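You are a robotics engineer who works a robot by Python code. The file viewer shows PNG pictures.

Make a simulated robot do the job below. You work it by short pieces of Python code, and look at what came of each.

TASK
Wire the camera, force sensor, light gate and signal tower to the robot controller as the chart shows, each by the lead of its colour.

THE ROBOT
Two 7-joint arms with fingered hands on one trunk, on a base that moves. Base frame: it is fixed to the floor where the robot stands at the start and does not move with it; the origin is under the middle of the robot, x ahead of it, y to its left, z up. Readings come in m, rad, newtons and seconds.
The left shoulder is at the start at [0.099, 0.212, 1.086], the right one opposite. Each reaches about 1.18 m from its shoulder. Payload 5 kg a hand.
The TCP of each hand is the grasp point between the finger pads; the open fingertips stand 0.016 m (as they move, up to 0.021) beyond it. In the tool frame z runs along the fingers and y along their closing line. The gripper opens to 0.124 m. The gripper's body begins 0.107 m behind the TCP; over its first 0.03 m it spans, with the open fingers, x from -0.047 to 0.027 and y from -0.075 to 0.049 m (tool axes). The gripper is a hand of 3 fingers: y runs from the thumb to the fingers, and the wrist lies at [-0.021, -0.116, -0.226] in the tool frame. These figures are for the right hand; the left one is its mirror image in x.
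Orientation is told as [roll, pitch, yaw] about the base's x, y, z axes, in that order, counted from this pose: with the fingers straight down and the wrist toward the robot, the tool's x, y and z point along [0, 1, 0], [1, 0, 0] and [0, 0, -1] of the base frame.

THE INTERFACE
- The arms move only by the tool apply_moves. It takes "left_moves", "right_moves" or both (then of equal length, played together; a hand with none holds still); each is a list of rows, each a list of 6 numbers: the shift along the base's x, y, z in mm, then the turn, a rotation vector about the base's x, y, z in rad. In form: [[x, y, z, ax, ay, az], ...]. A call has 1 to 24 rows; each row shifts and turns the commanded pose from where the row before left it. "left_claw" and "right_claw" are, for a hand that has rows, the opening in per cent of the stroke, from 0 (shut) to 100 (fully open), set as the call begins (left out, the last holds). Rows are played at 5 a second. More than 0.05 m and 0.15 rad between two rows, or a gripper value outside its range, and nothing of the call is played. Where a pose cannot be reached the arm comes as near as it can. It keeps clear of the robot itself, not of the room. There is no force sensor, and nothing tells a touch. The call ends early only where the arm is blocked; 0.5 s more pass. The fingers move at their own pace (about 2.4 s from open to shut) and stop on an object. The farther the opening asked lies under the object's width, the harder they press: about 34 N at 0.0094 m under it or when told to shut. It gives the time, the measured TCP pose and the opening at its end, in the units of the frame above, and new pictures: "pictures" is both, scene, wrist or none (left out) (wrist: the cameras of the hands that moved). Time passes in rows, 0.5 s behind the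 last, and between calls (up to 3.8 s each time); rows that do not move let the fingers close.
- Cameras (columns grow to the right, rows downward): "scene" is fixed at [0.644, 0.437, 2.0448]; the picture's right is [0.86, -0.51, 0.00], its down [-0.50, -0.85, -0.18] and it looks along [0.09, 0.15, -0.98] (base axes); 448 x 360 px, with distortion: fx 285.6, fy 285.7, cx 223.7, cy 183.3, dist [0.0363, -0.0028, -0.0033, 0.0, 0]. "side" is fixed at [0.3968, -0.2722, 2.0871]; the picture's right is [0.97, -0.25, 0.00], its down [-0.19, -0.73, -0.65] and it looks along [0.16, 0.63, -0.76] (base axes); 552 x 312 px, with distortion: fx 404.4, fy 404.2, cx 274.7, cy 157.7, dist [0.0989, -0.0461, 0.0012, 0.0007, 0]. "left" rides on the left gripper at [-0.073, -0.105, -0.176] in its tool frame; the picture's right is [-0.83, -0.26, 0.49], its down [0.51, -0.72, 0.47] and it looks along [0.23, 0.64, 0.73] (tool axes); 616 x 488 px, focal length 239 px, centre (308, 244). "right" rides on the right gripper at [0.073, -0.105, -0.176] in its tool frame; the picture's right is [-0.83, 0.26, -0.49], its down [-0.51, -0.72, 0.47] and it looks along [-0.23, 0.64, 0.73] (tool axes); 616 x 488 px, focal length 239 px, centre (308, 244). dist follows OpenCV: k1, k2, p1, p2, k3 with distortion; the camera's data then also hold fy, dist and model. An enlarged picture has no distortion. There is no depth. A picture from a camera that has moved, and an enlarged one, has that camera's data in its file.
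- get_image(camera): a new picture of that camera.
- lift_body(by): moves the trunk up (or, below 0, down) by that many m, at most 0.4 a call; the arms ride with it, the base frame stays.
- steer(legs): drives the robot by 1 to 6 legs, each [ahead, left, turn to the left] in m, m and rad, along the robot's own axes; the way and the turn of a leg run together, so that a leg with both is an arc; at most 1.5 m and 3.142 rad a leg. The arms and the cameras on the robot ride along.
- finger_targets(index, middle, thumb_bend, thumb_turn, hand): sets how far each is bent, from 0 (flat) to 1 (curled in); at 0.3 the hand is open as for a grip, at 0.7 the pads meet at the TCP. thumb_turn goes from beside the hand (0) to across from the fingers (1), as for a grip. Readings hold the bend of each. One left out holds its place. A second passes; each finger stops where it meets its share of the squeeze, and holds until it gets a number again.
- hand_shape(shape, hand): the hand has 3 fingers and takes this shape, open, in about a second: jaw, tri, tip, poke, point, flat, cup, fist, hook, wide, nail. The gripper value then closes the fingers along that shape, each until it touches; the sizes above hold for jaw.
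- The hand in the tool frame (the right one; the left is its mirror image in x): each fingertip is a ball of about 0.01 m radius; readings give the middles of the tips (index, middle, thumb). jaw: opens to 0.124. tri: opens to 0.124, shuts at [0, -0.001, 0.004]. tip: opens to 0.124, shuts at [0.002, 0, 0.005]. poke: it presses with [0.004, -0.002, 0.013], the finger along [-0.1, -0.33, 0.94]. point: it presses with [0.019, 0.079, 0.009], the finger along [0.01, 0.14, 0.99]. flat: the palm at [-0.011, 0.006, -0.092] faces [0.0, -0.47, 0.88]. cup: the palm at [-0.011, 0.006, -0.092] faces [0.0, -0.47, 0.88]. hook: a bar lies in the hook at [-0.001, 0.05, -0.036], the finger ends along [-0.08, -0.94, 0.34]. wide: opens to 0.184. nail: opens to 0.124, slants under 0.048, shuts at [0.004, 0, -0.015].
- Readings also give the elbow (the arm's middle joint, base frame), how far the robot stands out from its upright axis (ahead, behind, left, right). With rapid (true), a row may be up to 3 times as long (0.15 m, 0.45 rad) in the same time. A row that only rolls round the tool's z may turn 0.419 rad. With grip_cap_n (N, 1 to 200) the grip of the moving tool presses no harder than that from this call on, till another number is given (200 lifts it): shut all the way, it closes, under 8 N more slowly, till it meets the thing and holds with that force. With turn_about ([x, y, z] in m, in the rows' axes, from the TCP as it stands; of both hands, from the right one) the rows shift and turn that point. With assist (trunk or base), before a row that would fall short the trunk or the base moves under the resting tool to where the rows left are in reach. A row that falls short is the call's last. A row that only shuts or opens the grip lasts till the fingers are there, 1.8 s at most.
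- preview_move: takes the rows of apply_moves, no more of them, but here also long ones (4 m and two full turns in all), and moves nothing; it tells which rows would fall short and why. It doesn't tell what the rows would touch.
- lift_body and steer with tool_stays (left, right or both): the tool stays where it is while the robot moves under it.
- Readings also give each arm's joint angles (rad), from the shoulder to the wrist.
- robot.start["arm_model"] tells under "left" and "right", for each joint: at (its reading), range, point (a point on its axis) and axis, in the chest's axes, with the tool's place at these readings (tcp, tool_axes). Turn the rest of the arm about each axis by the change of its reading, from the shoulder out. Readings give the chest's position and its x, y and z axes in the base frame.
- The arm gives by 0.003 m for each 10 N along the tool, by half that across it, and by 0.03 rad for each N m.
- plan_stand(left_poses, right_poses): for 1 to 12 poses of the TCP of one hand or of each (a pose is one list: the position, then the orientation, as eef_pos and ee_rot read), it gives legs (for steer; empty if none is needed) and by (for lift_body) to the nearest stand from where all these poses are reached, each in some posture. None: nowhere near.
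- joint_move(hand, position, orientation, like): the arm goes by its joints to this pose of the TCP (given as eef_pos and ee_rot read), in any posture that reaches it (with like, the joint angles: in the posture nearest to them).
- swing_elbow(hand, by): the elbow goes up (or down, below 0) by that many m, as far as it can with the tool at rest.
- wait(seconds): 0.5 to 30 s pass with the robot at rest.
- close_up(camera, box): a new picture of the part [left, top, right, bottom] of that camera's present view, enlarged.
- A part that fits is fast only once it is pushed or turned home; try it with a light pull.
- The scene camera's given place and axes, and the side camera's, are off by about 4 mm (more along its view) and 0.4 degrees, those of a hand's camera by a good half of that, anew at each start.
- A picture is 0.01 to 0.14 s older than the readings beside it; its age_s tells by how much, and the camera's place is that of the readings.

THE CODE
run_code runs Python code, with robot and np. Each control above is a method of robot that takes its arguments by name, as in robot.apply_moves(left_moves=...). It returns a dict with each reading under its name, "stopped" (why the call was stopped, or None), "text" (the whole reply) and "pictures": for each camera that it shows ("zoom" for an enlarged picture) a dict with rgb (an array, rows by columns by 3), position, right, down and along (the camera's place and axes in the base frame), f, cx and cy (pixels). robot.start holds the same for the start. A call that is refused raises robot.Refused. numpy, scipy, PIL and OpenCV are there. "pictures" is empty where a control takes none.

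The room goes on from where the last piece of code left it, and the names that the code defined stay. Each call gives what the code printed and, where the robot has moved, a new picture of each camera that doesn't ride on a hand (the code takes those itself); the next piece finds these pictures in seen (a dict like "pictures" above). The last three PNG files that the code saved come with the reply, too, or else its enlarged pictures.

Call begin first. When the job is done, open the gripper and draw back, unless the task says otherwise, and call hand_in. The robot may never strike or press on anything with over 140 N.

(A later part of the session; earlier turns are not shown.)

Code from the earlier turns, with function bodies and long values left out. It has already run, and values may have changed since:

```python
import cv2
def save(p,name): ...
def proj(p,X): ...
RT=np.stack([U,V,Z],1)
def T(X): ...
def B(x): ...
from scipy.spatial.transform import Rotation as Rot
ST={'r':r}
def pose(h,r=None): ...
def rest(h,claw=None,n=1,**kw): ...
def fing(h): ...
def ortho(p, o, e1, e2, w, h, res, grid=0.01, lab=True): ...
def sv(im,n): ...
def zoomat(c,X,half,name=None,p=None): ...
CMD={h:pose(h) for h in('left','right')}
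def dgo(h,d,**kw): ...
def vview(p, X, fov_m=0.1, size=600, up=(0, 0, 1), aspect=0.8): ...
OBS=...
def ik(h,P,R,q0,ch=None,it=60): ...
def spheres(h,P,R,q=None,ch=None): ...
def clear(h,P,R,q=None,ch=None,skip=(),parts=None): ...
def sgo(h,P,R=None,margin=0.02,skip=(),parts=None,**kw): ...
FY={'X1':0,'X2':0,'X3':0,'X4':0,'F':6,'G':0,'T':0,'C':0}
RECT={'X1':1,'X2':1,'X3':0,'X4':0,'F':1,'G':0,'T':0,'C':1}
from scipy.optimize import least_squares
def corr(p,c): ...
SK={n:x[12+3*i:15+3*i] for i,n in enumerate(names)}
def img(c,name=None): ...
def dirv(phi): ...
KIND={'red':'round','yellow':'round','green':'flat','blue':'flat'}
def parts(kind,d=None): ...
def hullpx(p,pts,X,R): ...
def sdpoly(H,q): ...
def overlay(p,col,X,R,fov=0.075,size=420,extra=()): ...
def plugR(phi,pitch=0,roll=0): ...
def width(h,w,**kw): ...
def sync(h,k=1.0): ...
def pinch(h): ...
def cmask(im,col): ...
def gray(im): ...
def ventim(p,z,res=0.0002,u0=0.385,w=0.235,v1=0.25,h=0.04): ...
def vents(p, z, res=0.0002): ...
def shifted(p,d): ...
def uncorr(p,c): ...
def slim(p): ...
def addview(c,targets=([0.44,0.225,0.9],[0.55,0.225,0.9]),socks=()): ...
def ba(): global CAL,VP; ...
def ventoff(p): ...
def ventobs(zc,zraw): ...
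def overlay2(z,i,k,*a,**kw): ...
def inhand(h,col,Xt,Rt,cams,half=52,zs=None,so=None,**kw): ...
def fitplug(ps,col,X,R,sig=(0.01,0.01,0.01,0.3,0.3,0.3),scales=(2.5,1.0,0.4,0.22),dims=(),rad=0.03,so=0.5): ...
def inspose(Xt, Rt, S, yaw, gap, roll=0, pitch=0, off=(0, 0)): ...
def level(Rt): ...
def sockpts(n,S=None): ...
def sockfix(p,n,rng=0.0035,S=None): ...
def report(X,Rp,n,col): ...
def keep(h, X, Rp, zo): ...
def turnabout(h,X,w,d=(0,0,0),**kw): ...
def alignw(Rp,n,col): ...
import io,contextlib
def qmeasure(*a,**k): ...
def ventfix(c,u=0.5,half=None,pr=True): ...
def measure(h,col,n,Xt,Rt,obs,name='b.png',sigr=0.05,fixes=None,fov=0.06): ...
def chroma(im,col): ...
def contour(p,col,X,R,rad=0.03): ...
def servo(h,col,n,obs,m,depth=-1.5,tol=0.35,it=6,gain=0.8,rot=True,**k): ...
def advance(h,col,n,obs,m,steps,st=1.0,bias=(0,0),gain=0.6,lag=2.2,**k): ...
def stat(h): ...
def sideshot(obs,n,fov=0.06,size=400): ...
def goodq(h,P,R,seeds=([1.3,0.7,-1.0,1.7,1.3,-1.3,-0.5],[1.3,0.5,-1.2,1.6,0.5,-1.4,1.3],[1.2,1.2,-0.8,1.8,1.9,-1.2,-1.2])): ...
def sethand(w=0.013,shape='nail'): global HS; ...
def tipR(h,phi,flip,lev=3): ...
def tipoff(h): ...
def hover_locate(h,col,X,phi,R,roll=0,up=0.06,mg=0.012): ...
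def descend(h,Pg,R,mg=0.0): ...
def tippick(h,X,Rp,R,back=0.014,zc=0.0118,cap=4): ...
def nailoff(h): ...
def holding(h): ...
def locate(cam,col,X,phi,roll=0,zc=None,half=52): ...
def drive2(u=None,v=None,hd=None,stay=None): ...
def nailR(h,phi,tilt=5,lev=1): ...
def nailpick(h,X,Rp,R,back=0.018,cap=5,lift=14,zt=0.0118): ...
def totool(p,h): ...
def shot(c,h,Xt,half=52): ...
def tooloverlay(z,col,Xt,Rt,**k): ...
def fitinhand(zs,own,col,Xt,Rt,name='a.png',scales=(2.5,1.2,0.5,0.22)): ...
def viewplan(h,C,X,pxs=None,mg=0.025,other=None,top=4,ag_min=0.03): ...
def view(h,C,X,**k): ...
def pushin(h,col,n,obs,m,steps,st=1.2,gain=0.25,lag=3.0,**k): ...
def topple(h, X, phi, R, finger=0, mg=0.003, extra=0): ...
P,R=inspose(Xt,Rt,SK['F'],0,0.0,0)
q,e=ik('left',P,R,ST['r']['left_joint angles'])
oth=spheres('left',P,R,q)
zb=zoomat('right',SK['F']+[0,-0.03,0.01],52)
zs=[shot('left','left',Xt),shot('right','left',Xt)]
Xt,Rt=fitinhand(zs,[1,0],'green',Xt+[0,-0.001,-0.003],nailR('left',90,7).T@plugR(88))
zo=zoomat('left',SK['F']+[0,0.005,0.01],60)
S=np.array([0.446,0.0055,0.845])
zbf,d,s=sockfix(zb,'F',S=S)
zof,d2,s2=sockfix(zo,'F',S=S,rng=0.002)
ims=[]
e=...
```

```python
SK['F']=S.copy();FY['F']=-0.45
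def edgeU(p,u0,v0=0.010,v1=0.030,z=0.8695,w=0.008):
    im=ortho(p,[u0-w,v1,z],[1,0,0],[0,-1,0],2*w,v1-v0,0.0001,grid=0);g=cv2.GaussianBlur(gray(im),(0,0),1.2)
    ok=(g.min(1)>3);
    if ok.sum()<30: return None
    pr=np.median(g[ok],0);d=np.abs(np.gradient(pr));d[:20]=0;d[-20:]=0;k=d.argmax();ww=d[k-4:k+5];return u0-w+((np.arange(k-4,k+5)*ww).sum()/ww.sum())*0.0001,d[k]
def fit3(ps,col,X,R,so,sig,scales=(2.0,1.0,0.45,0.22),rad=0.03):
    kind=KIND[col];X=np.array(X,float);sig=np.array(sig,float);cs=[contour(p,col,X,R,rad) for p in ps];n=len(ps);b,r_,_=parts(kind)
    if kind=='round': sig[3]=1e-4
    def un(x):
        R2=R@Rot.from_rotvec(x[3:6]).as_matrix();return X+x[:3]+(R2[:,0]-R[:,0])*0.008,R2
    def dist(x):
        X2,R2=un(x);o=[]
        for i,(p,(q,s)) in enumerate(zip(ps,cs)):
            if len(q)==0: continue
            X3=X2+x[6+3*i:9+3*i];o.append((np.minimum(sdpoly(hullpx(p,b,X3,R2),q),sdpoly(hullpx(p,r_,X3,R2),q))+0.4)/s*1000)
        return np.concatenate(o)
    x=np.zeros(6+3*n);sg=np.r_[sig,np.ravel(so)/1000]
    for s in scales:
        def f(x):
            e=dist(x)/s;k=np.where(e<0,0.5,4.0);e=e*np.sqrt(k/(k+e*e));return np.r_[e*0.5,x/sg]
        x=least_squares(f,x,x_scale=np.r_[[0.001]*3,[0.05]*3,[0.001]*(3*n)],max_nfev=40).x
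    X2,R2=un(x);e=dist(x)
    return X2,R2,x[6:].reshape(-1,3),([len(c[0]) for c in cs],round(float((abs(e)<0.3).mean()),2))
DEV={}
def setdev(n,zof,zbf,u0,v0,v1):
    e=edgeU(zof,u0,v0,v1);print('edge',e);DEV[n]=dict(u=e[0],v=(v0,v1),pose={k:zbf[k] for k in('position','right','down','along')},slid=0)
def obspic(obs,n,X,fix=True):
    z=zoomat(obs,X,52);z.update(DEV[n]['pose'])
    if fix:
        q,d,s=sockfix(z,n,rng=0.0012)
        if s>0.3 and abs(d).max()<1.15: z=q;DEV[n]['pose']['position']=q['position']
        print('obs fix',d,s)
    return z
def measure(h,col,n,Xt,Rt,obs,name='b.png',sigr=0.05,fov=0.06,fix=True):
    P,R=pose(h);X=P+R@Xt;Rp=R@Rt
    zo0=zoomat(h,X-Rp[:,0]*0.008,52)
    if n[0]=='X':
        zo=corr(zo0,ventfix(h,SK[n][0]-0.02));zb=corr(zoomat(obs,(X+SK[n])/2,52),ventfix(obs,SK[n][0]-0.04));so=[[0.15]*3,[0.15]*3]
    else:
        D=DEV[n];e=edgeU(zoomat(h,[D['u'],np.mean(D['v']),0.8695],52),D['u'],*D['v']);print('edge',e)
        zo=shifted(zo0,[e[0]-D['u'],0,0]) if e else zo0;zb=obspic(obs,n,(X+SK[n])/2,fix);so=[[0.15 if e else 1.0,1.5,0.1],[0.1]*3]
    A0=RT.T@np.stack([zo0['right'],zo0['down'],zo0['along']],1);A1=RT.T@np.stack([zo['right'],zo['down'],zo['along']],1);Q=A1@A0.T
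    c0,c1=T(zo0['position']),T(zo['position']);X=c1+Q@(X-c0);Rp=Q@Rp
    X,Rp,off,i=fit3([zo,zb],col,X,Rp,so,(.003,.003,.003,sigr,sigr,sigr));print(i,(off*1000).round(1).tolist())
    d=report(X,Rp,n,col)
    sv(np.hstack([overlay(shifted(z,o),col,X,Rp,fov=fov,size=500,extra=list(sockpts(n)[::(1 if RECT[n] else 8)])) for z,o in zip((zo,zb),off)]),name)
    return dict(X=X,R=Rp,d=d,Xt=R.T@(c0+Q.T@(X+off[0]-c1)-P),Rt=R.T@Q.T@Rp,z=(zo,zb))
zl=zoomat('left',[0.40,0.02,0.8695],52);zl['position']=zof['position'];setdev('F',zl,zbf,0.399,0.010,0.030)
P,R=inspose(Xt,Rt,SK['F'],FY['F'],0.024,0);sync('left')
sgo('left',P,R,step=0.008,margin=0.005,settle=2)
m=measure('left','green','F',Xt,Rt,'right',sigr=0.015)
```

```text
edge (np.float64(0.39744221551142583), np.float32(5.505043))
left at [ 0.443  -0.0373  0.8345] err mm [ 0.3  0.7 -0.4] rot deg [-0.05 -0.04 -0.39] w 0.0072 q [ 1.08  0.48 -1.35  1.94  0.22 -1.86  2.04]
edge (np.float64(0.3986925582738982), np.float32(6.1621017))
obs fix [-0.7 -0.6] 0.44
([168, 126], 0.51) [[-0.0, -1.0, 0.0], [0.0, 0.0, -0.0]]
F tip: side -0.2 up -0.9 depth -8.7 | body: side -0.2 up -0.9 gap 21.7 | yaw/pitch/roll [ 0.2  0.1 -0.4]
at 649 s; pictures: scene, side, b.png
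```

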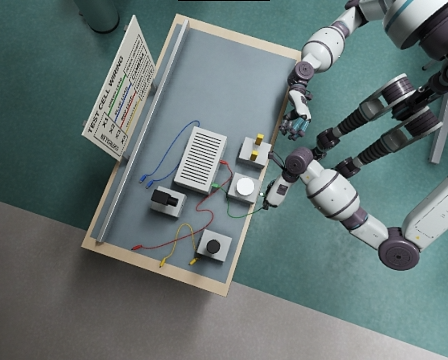

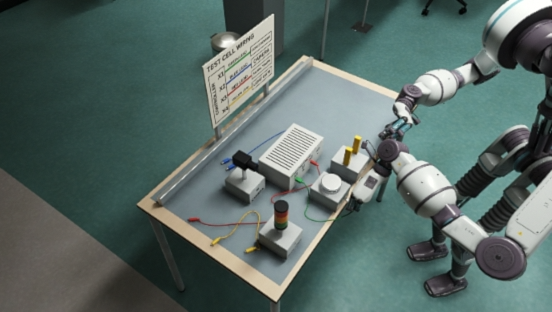

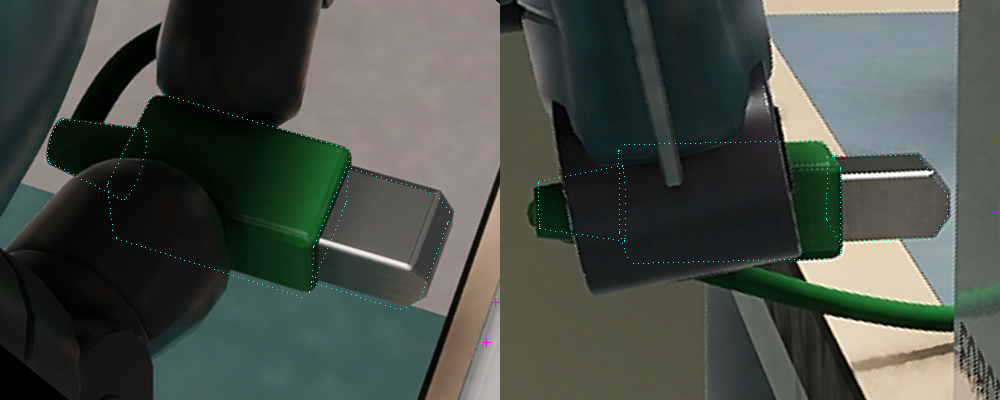

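```python
m=servo('left','green','F','right',m,depth=-2.5,it=4,tol=0.6,rot=False,sigr=0.015)
rest('left',0,1,grip_cap_n=18)
m=advance('left','green','F','right',m,3,gain=0.4,lag=2.5,sigr=0.02)
m=advance('left','green','F','right',m,4,gain=0.4,lag=2.5,sigr=0.02,fix=False);stat('left')
```

```text
F tip: side 0.1 up -0.3 depth -3.5 | body: side 0.1 up -0.3 gap 16.5 | yaw/pitch/roll [ 0.   0.2 -0.5]
F tip: side -1.0 up 0.8 depth -2.4 | body: side -1.0 up 0.7 gap 15.4 | yaw/pitch/roll [-0.1  0.5 -0.5]
F tip: side -0.4 up -0.3 depth -3.3 | body: side -0.5 up -0.5 gap 16.3 | yaw/pitch/roll [-0.2  1.  -0.5]
aligned
F tip: side 1.1 up 0.4 depth -0.7 | body: side 0.6 up 0.2 gap 13.7 | yaw/pitch/roll [-2.3  1.1 -0.7]
    lag -1.6 Xt [-23.6  -4.4  -7.8] tips [[-9.3, 12.0, -14.3], [-3.9, -17.3, -16.2]]
F tip: side 0.9 up 1.5 depth 0.3 | body: side 0.2 up 1.2 gap 12.7 | yaw/pitch/roll [-2.8  1.5 -0.5]
    lag -1.5 Xt [-22.   -4.1  -8.2] tips [[-9.3, 12.0, -14.3], [-3.9, -17.3, -16.2]]
F tip: side 1.6 up 0.6 depth 0.6 | body: side 0.7 up 0.1 gap 12.3 | yaw/pitch/roll [-4.2  2.1 -0.3]
    lag -0.9 Xt [-21.9  -4.   -7.9] tips [[-9.3, 12.0, -14.3], [-3.9, -17.3, -16.2]]
F tip: side 1.7 up 0.6 depth 0.6 | body: side 0.6 up 0.0 gap 12.3 | yaw/pitch/roll [-4.8  2.8 -0.1]
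    lag 1.0 Xt [-21.7  -4.   -7.8] tips [[-9.3, 12.0, -14.3], [-3.9, -17.3, -16.2]]
F tip: side 1.2 up -0.3 depth 1.0 | body: side -0.2 up -0.9 gap 11.9 | yaw/pitch/roll [-6.   2.2 -0.2]
    lag 1.6 Xt [-22.9  -4.4  -6.2] tips [[-9.3, 12.0, -14.3], [-3.9, -17.3, -16.2]]
    meas-cmd [ 2.7 -1.5  0.7] rot [ 0.01 -0.04 -0.39]
at 654 s; pictures: scene, side, b.png
```

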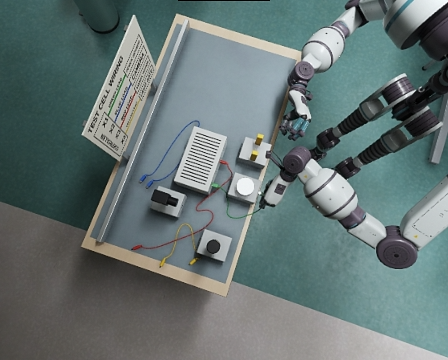

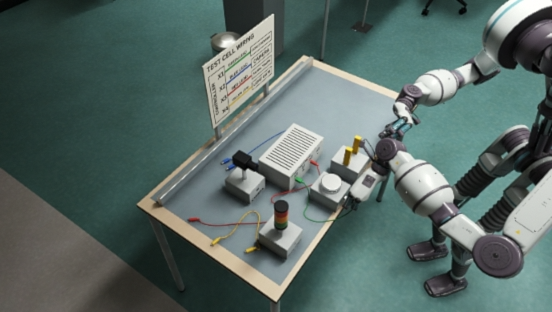

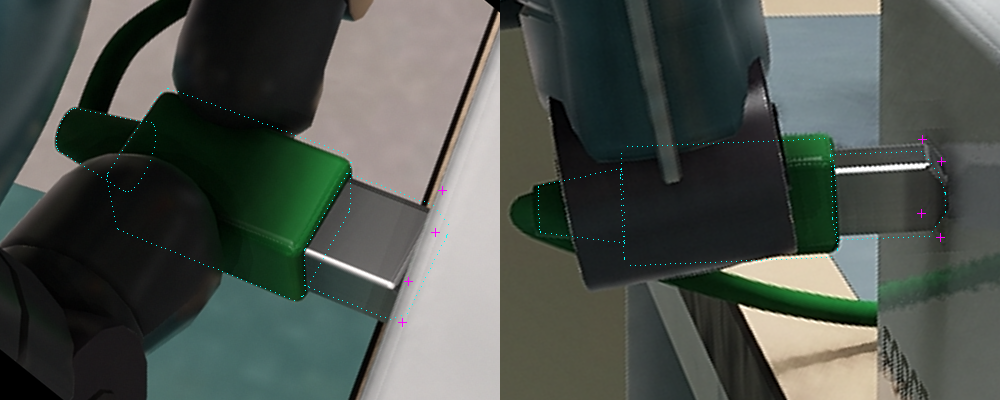

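```python
dgo('left',[1.5,-6,0],step=0.002,settle=1,quiet=True);fing('left')
m=qmeasure('left','green','F',m['Xt'],m['Rt'],'right',sigr=0.1)
m=measure('left','green','F',m['Xt'],m['Rt'],'right',sigr=0.05)
```

```text
nail 0.0062 [0.74, 1.0, 0.5, 1.0] [[-0.0093, 0.012, -0.0143], [0.012, -0.0033, -0.071], [-0.0046, -0.017, -0.0161]]
F tip: side 2.2 up 0.2 depth -3.1 | body: side 1.0 up -0.4 gap 16.0 | yaw/pitch/roll [-5.   2.8 -0.3]
edge (np.float64(0.40090044240694944), np.float32(6.3303986))
obs fix [0. 0.] 0.47
([163, 124], 0.52) [[-0.0, -1.1, 0.0], [0.0, 0.0, -0.0]]
F tip: side 2.2 up 0.2 depth -3.1 | body: side 1.0 up -0.4 gap 16.0 | yaw/pitch/roll [-5.1  2.7 -0.5]
at 655 s; pictures: scene, side, b.png
```

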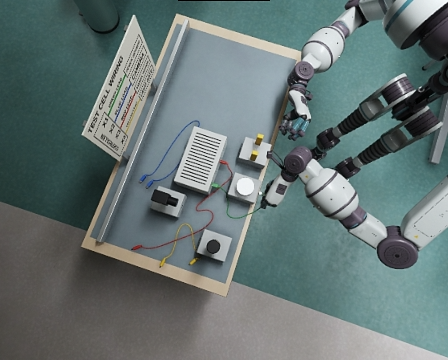

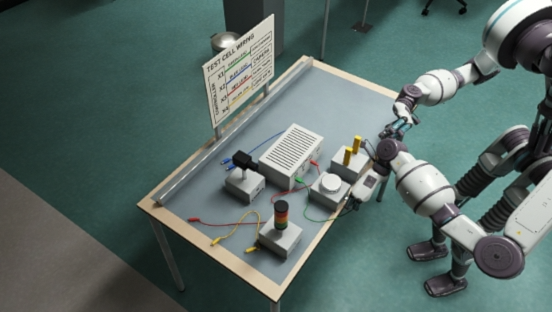

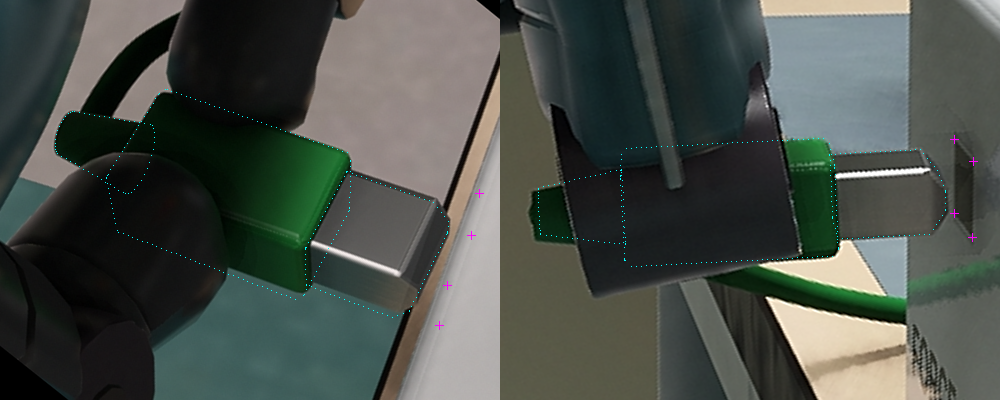

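```python
def qmeasure(*a,**k):
    f=io.StringIO()
    with contextlib.redirect_stdout(f): o=measure(*a,**k)
    L=f.getvalue().strip().split('\n');e=[l for l in L if l.startswith('edge')]
    print(L[-1],e[0][17:23] if e else '');return o
m=servo('left','green','F','right',m,depth=-3,it=1,tol=0.6,rot=True,sigr=0.02)
m=servo('left','green','F','right',m,depth=-1.8,it=5,tol=0.5,gain=0.6,rot=False,sigr=0.02)
m=advance('left','green','F','right',m,6,gain=0.4,lag=2.5,sigr=0.02,fix=False);stat('left')
```

```text
F tip: side -0.8 up -0.9 depth -2.5 | body: side -0.4 up -1.1 gap 15.5 | yaw/pitch/roll [1.5 0.8 0.2] 0.4015
F tip: side -1.3 up 0.5 depth -3.0 | body: side -0.6 up 0.2 gap 16.0 | yaw/pitch/roll [3.2 1.1 0. ] 0.3999
F tip: side 0.5 up 1.4 depth -2.5 | body: side 1.3 up 1.2 gap 15.5 | yaw/pitch/roll [ 3.5  0.6 -0. ] 0.3992
F tip: side 1.1 up 0.9 depth -1.5 | body: side 1.9 up 0.9 gap 14.5 | yaw/pitch/roll [ 3.5  0.  -0.2] 0.3992
F tip: side -0.1 up 0.2 depth -1.4 | body: side 0.6 up 0.2 gap 14.4 | yaw/pitch/roll [ 3.2 -0.2 -0.2] 0.4013
aligned
F tip: side 0.4 up 0.7 depth -0.6 | body: side 1.4 up 0.6 gap 13.6 | yaw/pitch/roll [ 4.2  0.4 -0.2] 0.3993
    lag 0.2 Xt [-24.5  -4.   -9.9] tips [[-9.3, 12.0, -14.3], [-6.8, -16.6, -16.1]]
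F tip: side -0.4 up -0.2 depth -0.4 | body: side 0.5 up -0.3 gap 13.4 | yaw/pitch/roll [ 4.   0.4 -0.2] 0.3995
    lag 1.0 Xt [-24.2  -4.7  -9.7] tips [[-9.3, 12.0, -14.3], [-6.8, -16.6, -16.1]]
F tip: side 0.4 up 0.3 depth 0.2 | body: side 1.5 up 0.1 gap 12.8 | yaw/pitch/roll [ 4.5  0.8 -0.2] 0.3984
    lag 1.4 Xt [-22.8  -3.7  -9.7] tips [[-9.3, 12.0, -14.3], [-6.8, -16.6, -16.1]]
F tip: side -0.1 up -0.3 depth -0.1 | body: side 0.7 up -0.3 gap 13.1 | yaw/pitch/roll [ 3.7  0.1 -0.2] 0.3998
    lag 2.7 Xt [-23.   -4.1  -8. ] tips [[-9.3, 12.0, -14.3], [-6.8, -16.6, -16.1]]
    meas-cmd [ 2.4 -0.2  0.3] rot [ 0.37  0.16 -0.2 ]
at 661 s; pictures: scene, side, b.png
```

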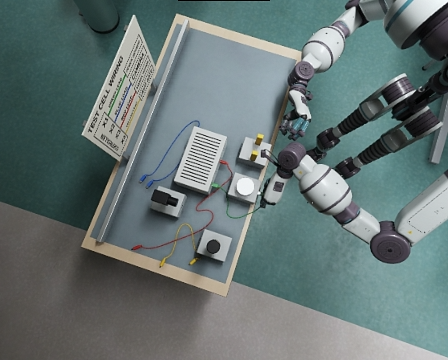

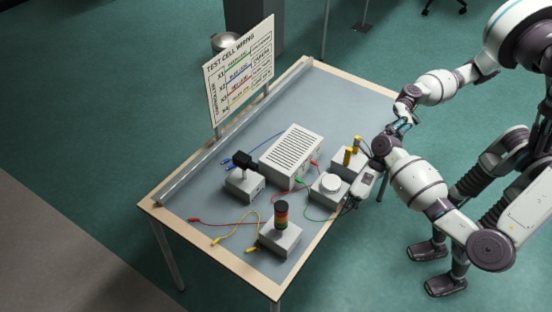

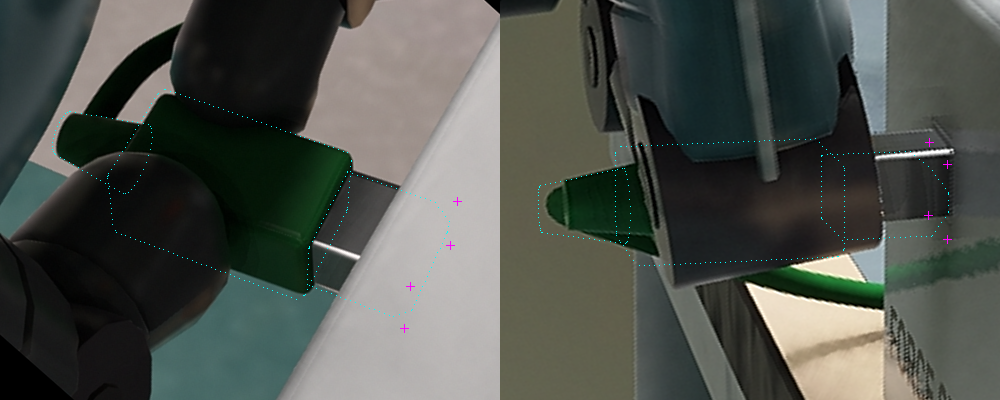

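```python
def raw(c,X,fov=0.05,size=600,gain=1.5,half=52):
    v=vview(zoomat(c,X,half),X,fov,size);return np.clip(v['rgb']*gain,0,255).astype(np.uint8)
sv(np.hstack([raw('right',SK['F']+[0,-0.005,0],0.04,gain=1.6),raw('right',SK['F']+[0,-0.005,0],0.14,gain=1.0)]),'a.png')
sv(ortho(zoomat('left',SK['F']+[0,0.01,0.02],75),[0.385,0.07,0.8695],[1,0,0],[0,-1,0],0.125,0.09,0.00018),'b.png')
```

```text
at 661 s; pictures: a.png, b.png
```

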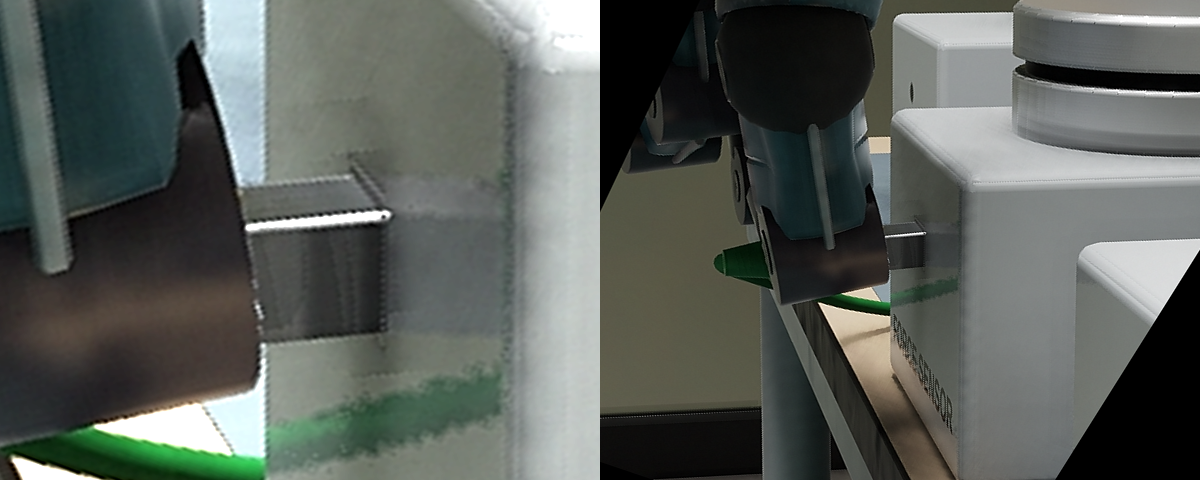

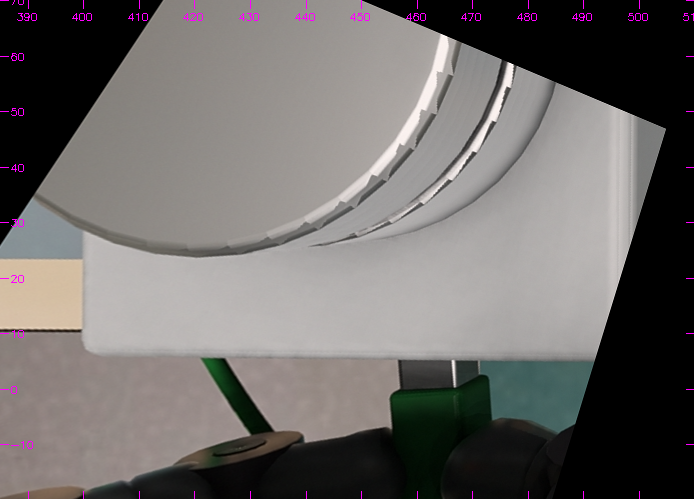

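```python
import inspect
print(pose('left'), pose('right'))
print(SK, FY)
```

```text
(array([ 0.4472, -0.028 ,  0.8345]), array([[ 0.1191, -0.9906, -0.0669],
       [-0.9869, -0.1255,  0.1012],
       [-0.1086,  0.054 , -0.9926]])) (array([ 0.664 , -0.0199,  0.9847]), array([[ 0.0155, -0.4926, -0.8701],
       [-0.8099, -0.5164,  0.278 ],
       [-0.5863,  0.7004, -0.407 ]]))
{'X1': array([0.4207, 0.2013, 0.8448]), 'X2': array([0.4747, 0.2007, 0.845 ]), 'X3': array([0.5289, 0.2002, 0.845 ]), 'X4': array([0.583 , 0.1997, 0.8451]), 'F': array([0.446 , 0.0055, 0.845 ]), 'G': array([0.612, 0.009, 0.845]), 'T': array([0.1826, 0.0498, 0.8451]), 'C': array([0.2921, 0.2917, 0.8446])} {'X1': -0.53, 'X2': -0.53, 'X3': -0.53, 'X4': -0.53, 'F': -0.45, 'G': 0, 'T': 0, 'C': 0}
at 661 s; pictures: none, as the robot has not moved
```

```python
def Fviews(name='a.png'):
    a=raw('right',SK['F']+[0,-0.005,0],fov=0.07,size=500)
    b=ortho(zoomat('left',SK['F']+[0,0.01,0.02],75),[0.385,0.07,0.8695],[1,0,0],[0,-1,0],0.125,0.09,0.00018)
    b=np.clip(b*1.3,0,255).astype(np.uint8)
    H=max(a.shape[0],b.shape[0]);pad=lambda x:np.vstack([x,np.zeros((H-x.shape[0],x.shape[1],3),np.uint8)])
    sv(np.hstack([pad(a),pad(b)]),name)
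Fviews()
save(img('left'),'b.png');save(img('right'),'c.png')
print(holding('left') if 'holding' in globals() else '')
print(ST['r']['left_fingertips'])
```

```text
True
[[-0.0093, 0.012, -0.0143], [0.012, -0.0033, -0.071], [-0.0068, -0.0166, -0.0161]]
at 661 s; pictures: a.png, b.png, c.png
```

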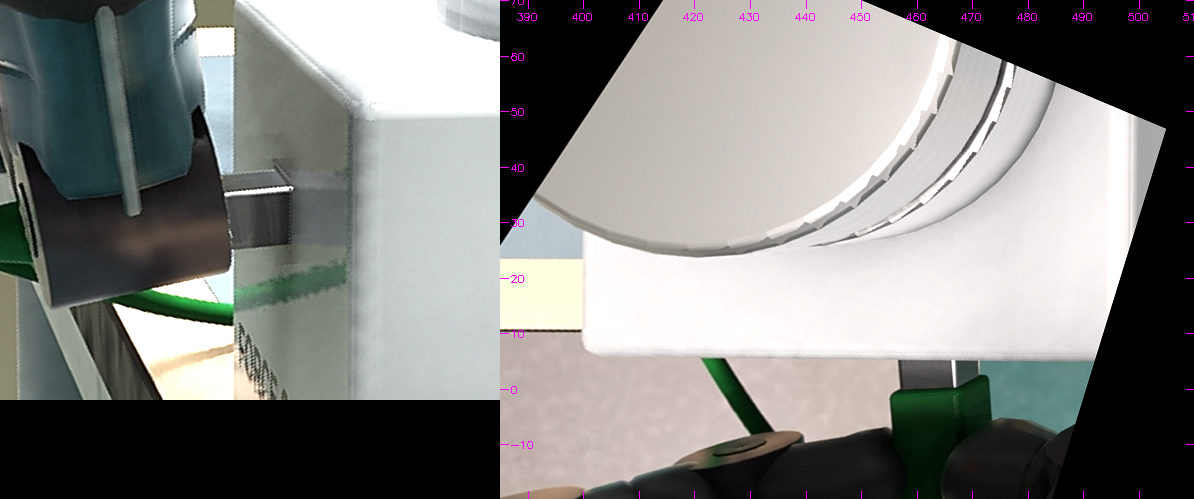

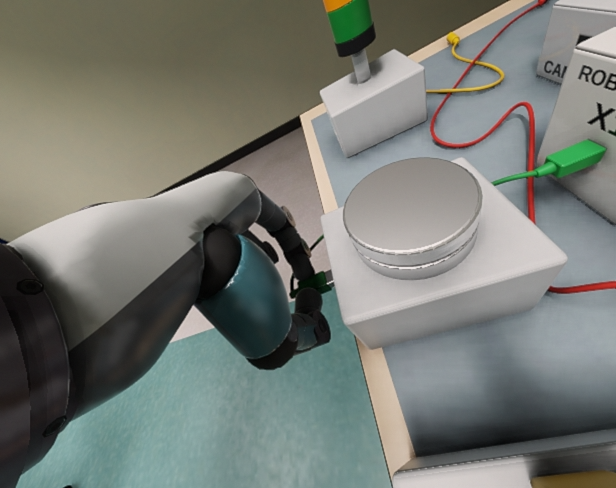

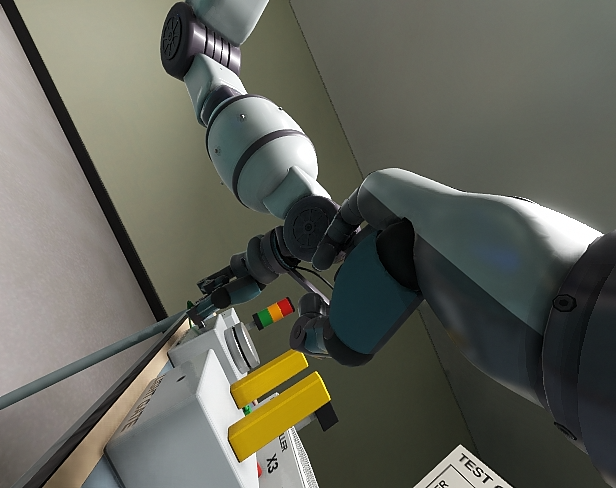

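```python
rest('left',0,2,grip_cap_n=24)
ims=[]
for j in range(4):
    dgo('left',dirv(FY['F']+90)*1.3,step=0.002,quiet=True)
    print(j,'meas-cmd',((pose('left')[0]-CMD['left'][0])*1000).round(1),pose('left')[0].round(4))
    ims.append(raw('right',SK['F']+[0,-0.005,0],fov=0.06,size=300))
sv(np.hstack(ims),'b.png');Fviews()
```

```text
0 meas-cmd [ 2.7 -0.4  0.5] [ 0.4475 -0.0269  0.8347]
1 meas-cmd [ 3.1 -1.7  0.6] [ 0.4479 -0.0268  0.8348]
2 meas-cmd [ 3.4 -1.4  0. ] [ 0.4482 -0.0253  0.8342]
3 meas-cmd [ 3.1 -1.8 -0.3] [ 0.4479 -0.0244  0.8339]
at 663 s; pictures: scene, side, b.png, a.png
```

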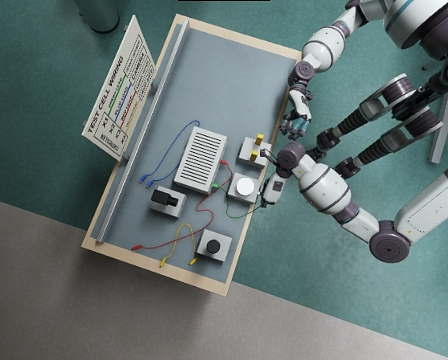

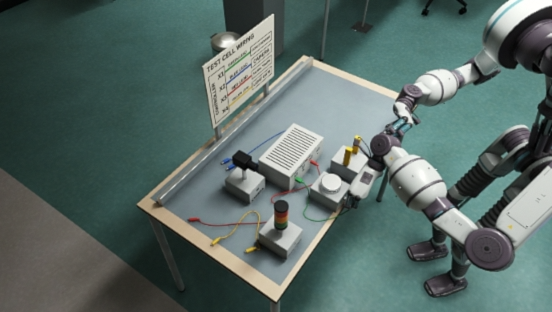

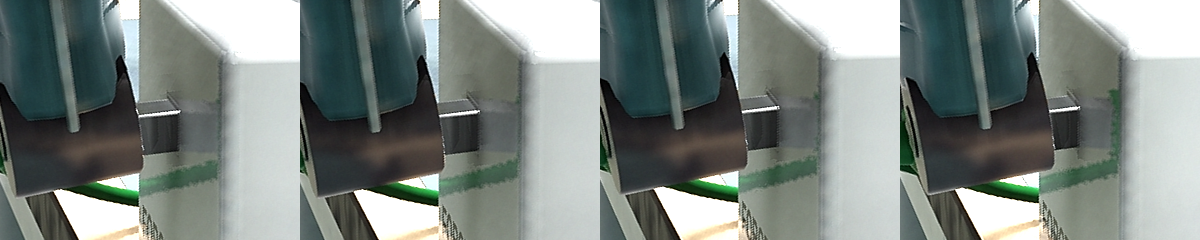

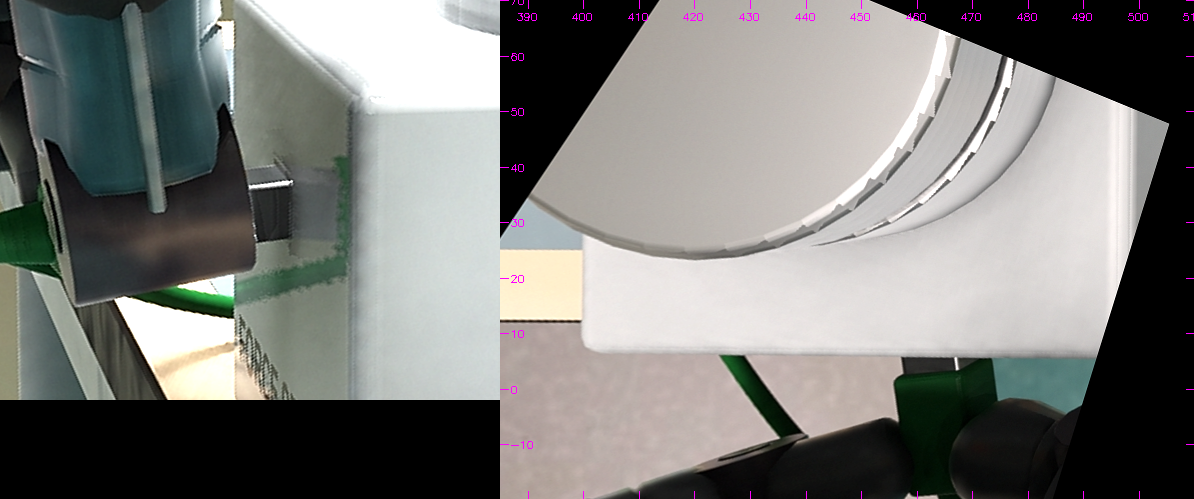

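```python
def pushF(n,st=1.3,du=0):
    ims=[]
    for j in range(n):
        dgo('left',dirv(FY['F']+90)*st+np.array([du if j==0 else 0,0,0]),step=0.002,quiet=True)
        print(j,'meas-cmd',((pose('left')[0]-CMD['left'][0])*1000).round(1),pose('left')[0].round(4),np.round(np.array(ST['r']['left_fingertips'])[[0,2]]*1000,1).tolist())
        ims.append(raw('right',SK['F']+[0,-0.005,0],fov=0.06,size=300))
    sv(np.hstack(ims),'b.png');Fviews()
pushF(4,du=0.5)
```

```text
0 meas-cmd [ 2.  -2.6 -0.5] [ 0.4474 -0.0238  0.8337] [[-6.2, 12.4, -14.9], [-5.1, -16.9, -16.6]]
1 meas-cmd [ 2.1 -3.8 -0.5] [ 0.4474 -0.0237  0.8337] [[-6.2, 12.4, -14.9], [-5.1, -16.9, -16.6]]
2 meas-cmd [ 1.2 -2.5 -0.3] [ 0.4466 -0.0212  0.8339] [[-8.7, 11.3, -13.9], [-5.1, -16.9, -16.6]]
3 meas-cmd [ 1.2 -3.9 -0.3] [ 0.4465 -0.0213  0.8339] [[-8.7, 11.3, -13.9], [-5.0, -17.6, -16.1]]
at 665 s; pictures: scene, side, b.png, a.png
```

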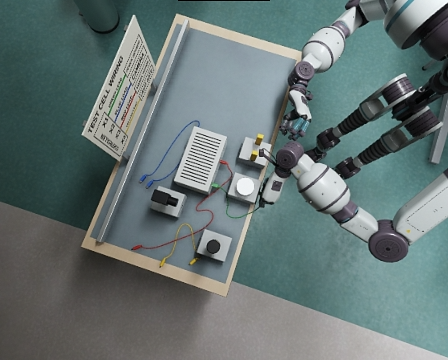

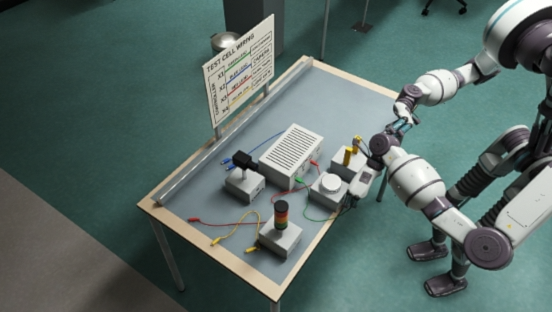

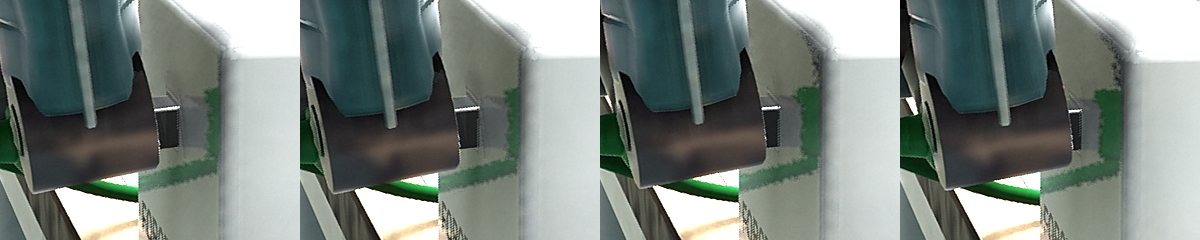

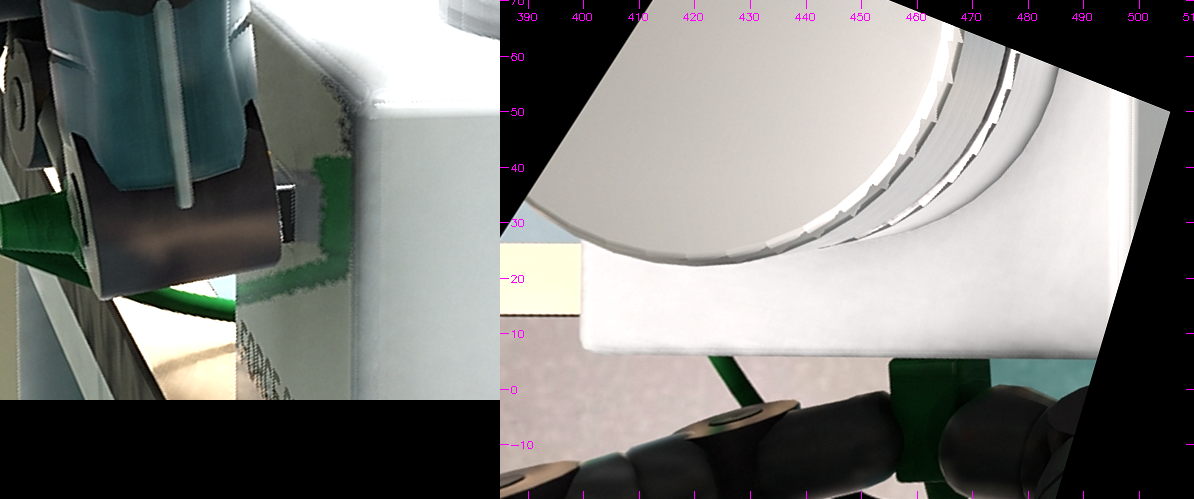

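```python
pushF(3)
```

```text
0 meas-cmd [ 1.3 -3.5  0.3] [ 0.4467 -0.0195  0.8345] [[-8.7, 11.3, -13.9], [-5.0, -17.6, -16.1]]
1 meas-cmd [ 1.  -2.2  0.1] [ 0.4464 -0.0169  0.8343] [[-8.0, 13.5, -13.9], [-5.0, -17.6, -16.1]]
2 meas-cmd [ 1.2 -3.5  0.4] [ 0.4466 -0.017   0.8346] [[-8.3, 12.2, -14.1], [-5.1, -17.3, -15.7]]
at 667 s; pictures: scene, side, b.png, a.png
```

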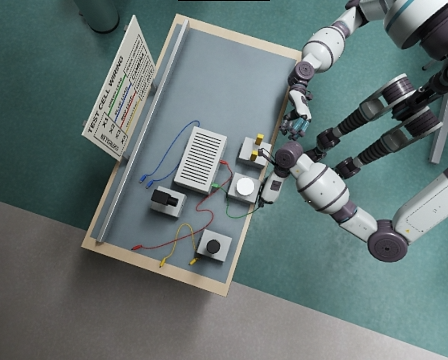

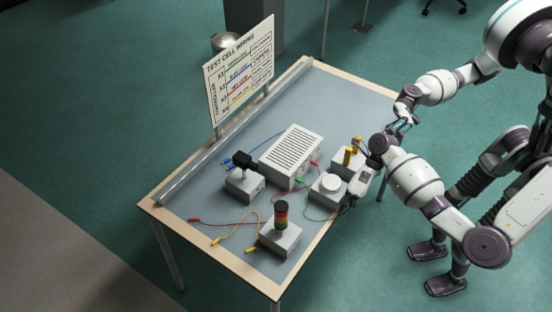

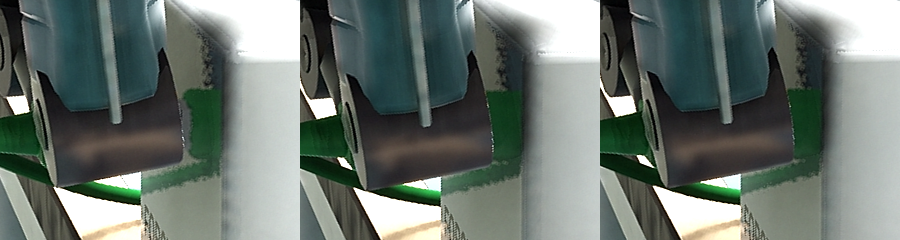

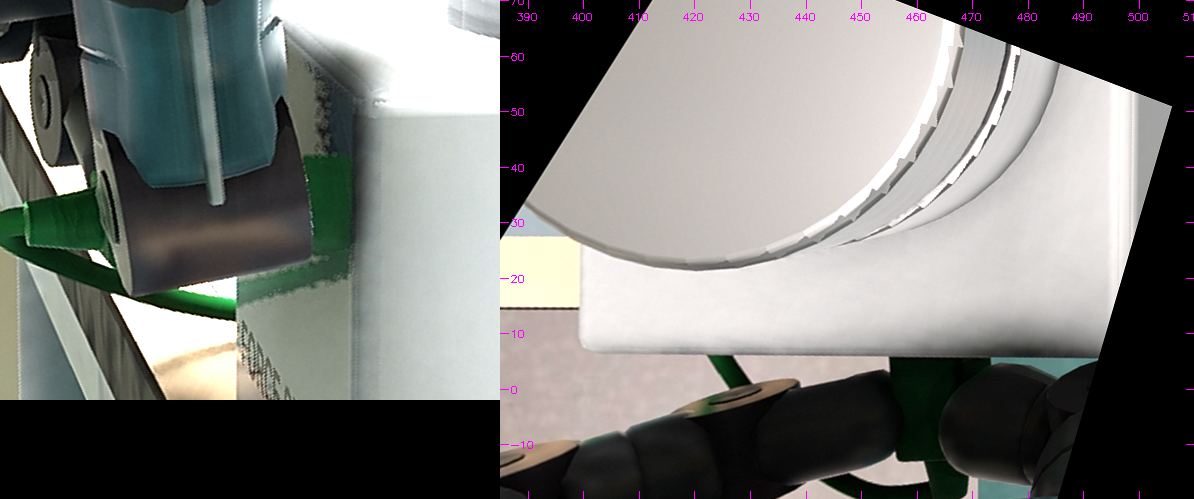

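```python
pushF(2,st=1.0)
```

```text
0 meas-cmd [ 1.1 -4.1  0.5] [ 0.4465 -0.0166  0.8347] [[-7.8, 13.6, -13.5], [-5.1, -17.3, -15.7]]
1 meas-cmd [ 2.3 -4.   0.3] [ 0.4477 -0.0154  0.8345] [[-7.8, 13.6, -13.5], [-5.1, -17.3, -15.7]]
at 668 s; pictures: scene, side, b.png, a.png
```

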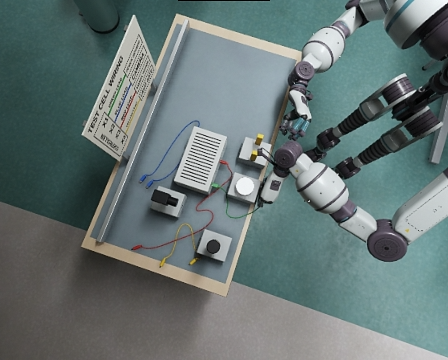

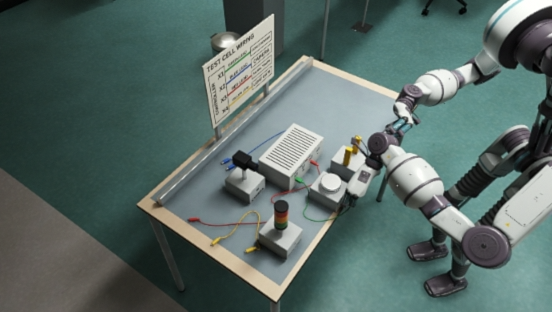

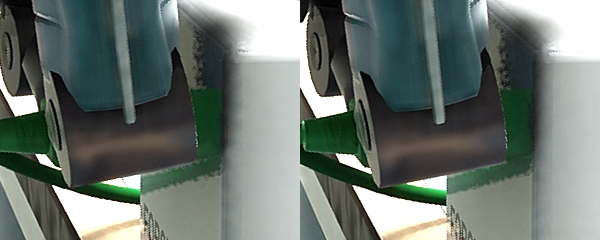

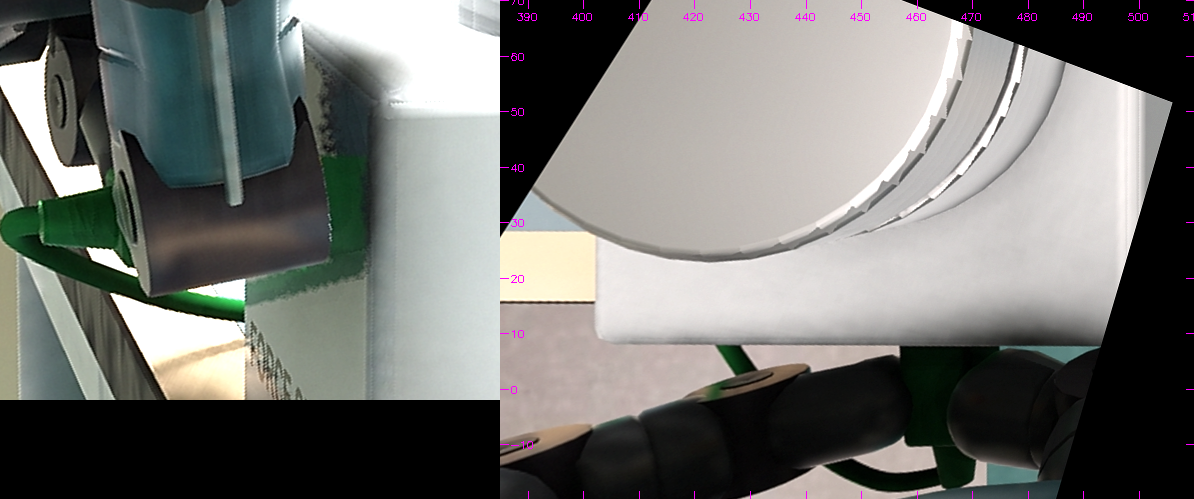

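```python
for d in (-4,-2):
    dgo('left',dirv(FY['F']+90)*d,step=0.002,quiet=True)
    print('meas-cmd',((pose('left')[0]-CMD['left'][0])*1000).round(1),pose('left')[0].round(4))
dgo('left',dirv(FY['F']+90)*2,step=0.002,quiet=True)
width('left',0.030)
dgo('left',[0,-6,0],step=0.003,quiet=True)
dgo('left',[0,-6,40],step=0.008,quiet=True)
Fviews()
```

```text
meas-cmd [ 1.2 -1.7 -0.2] [ 0.4466 -0.0172  0.834 ]
meas-cmd [ 2.8 -0.8  0.2] [ 0.4482 -0.0183  0.8344]
at 674 s; pictures: scene, side, a.png
```

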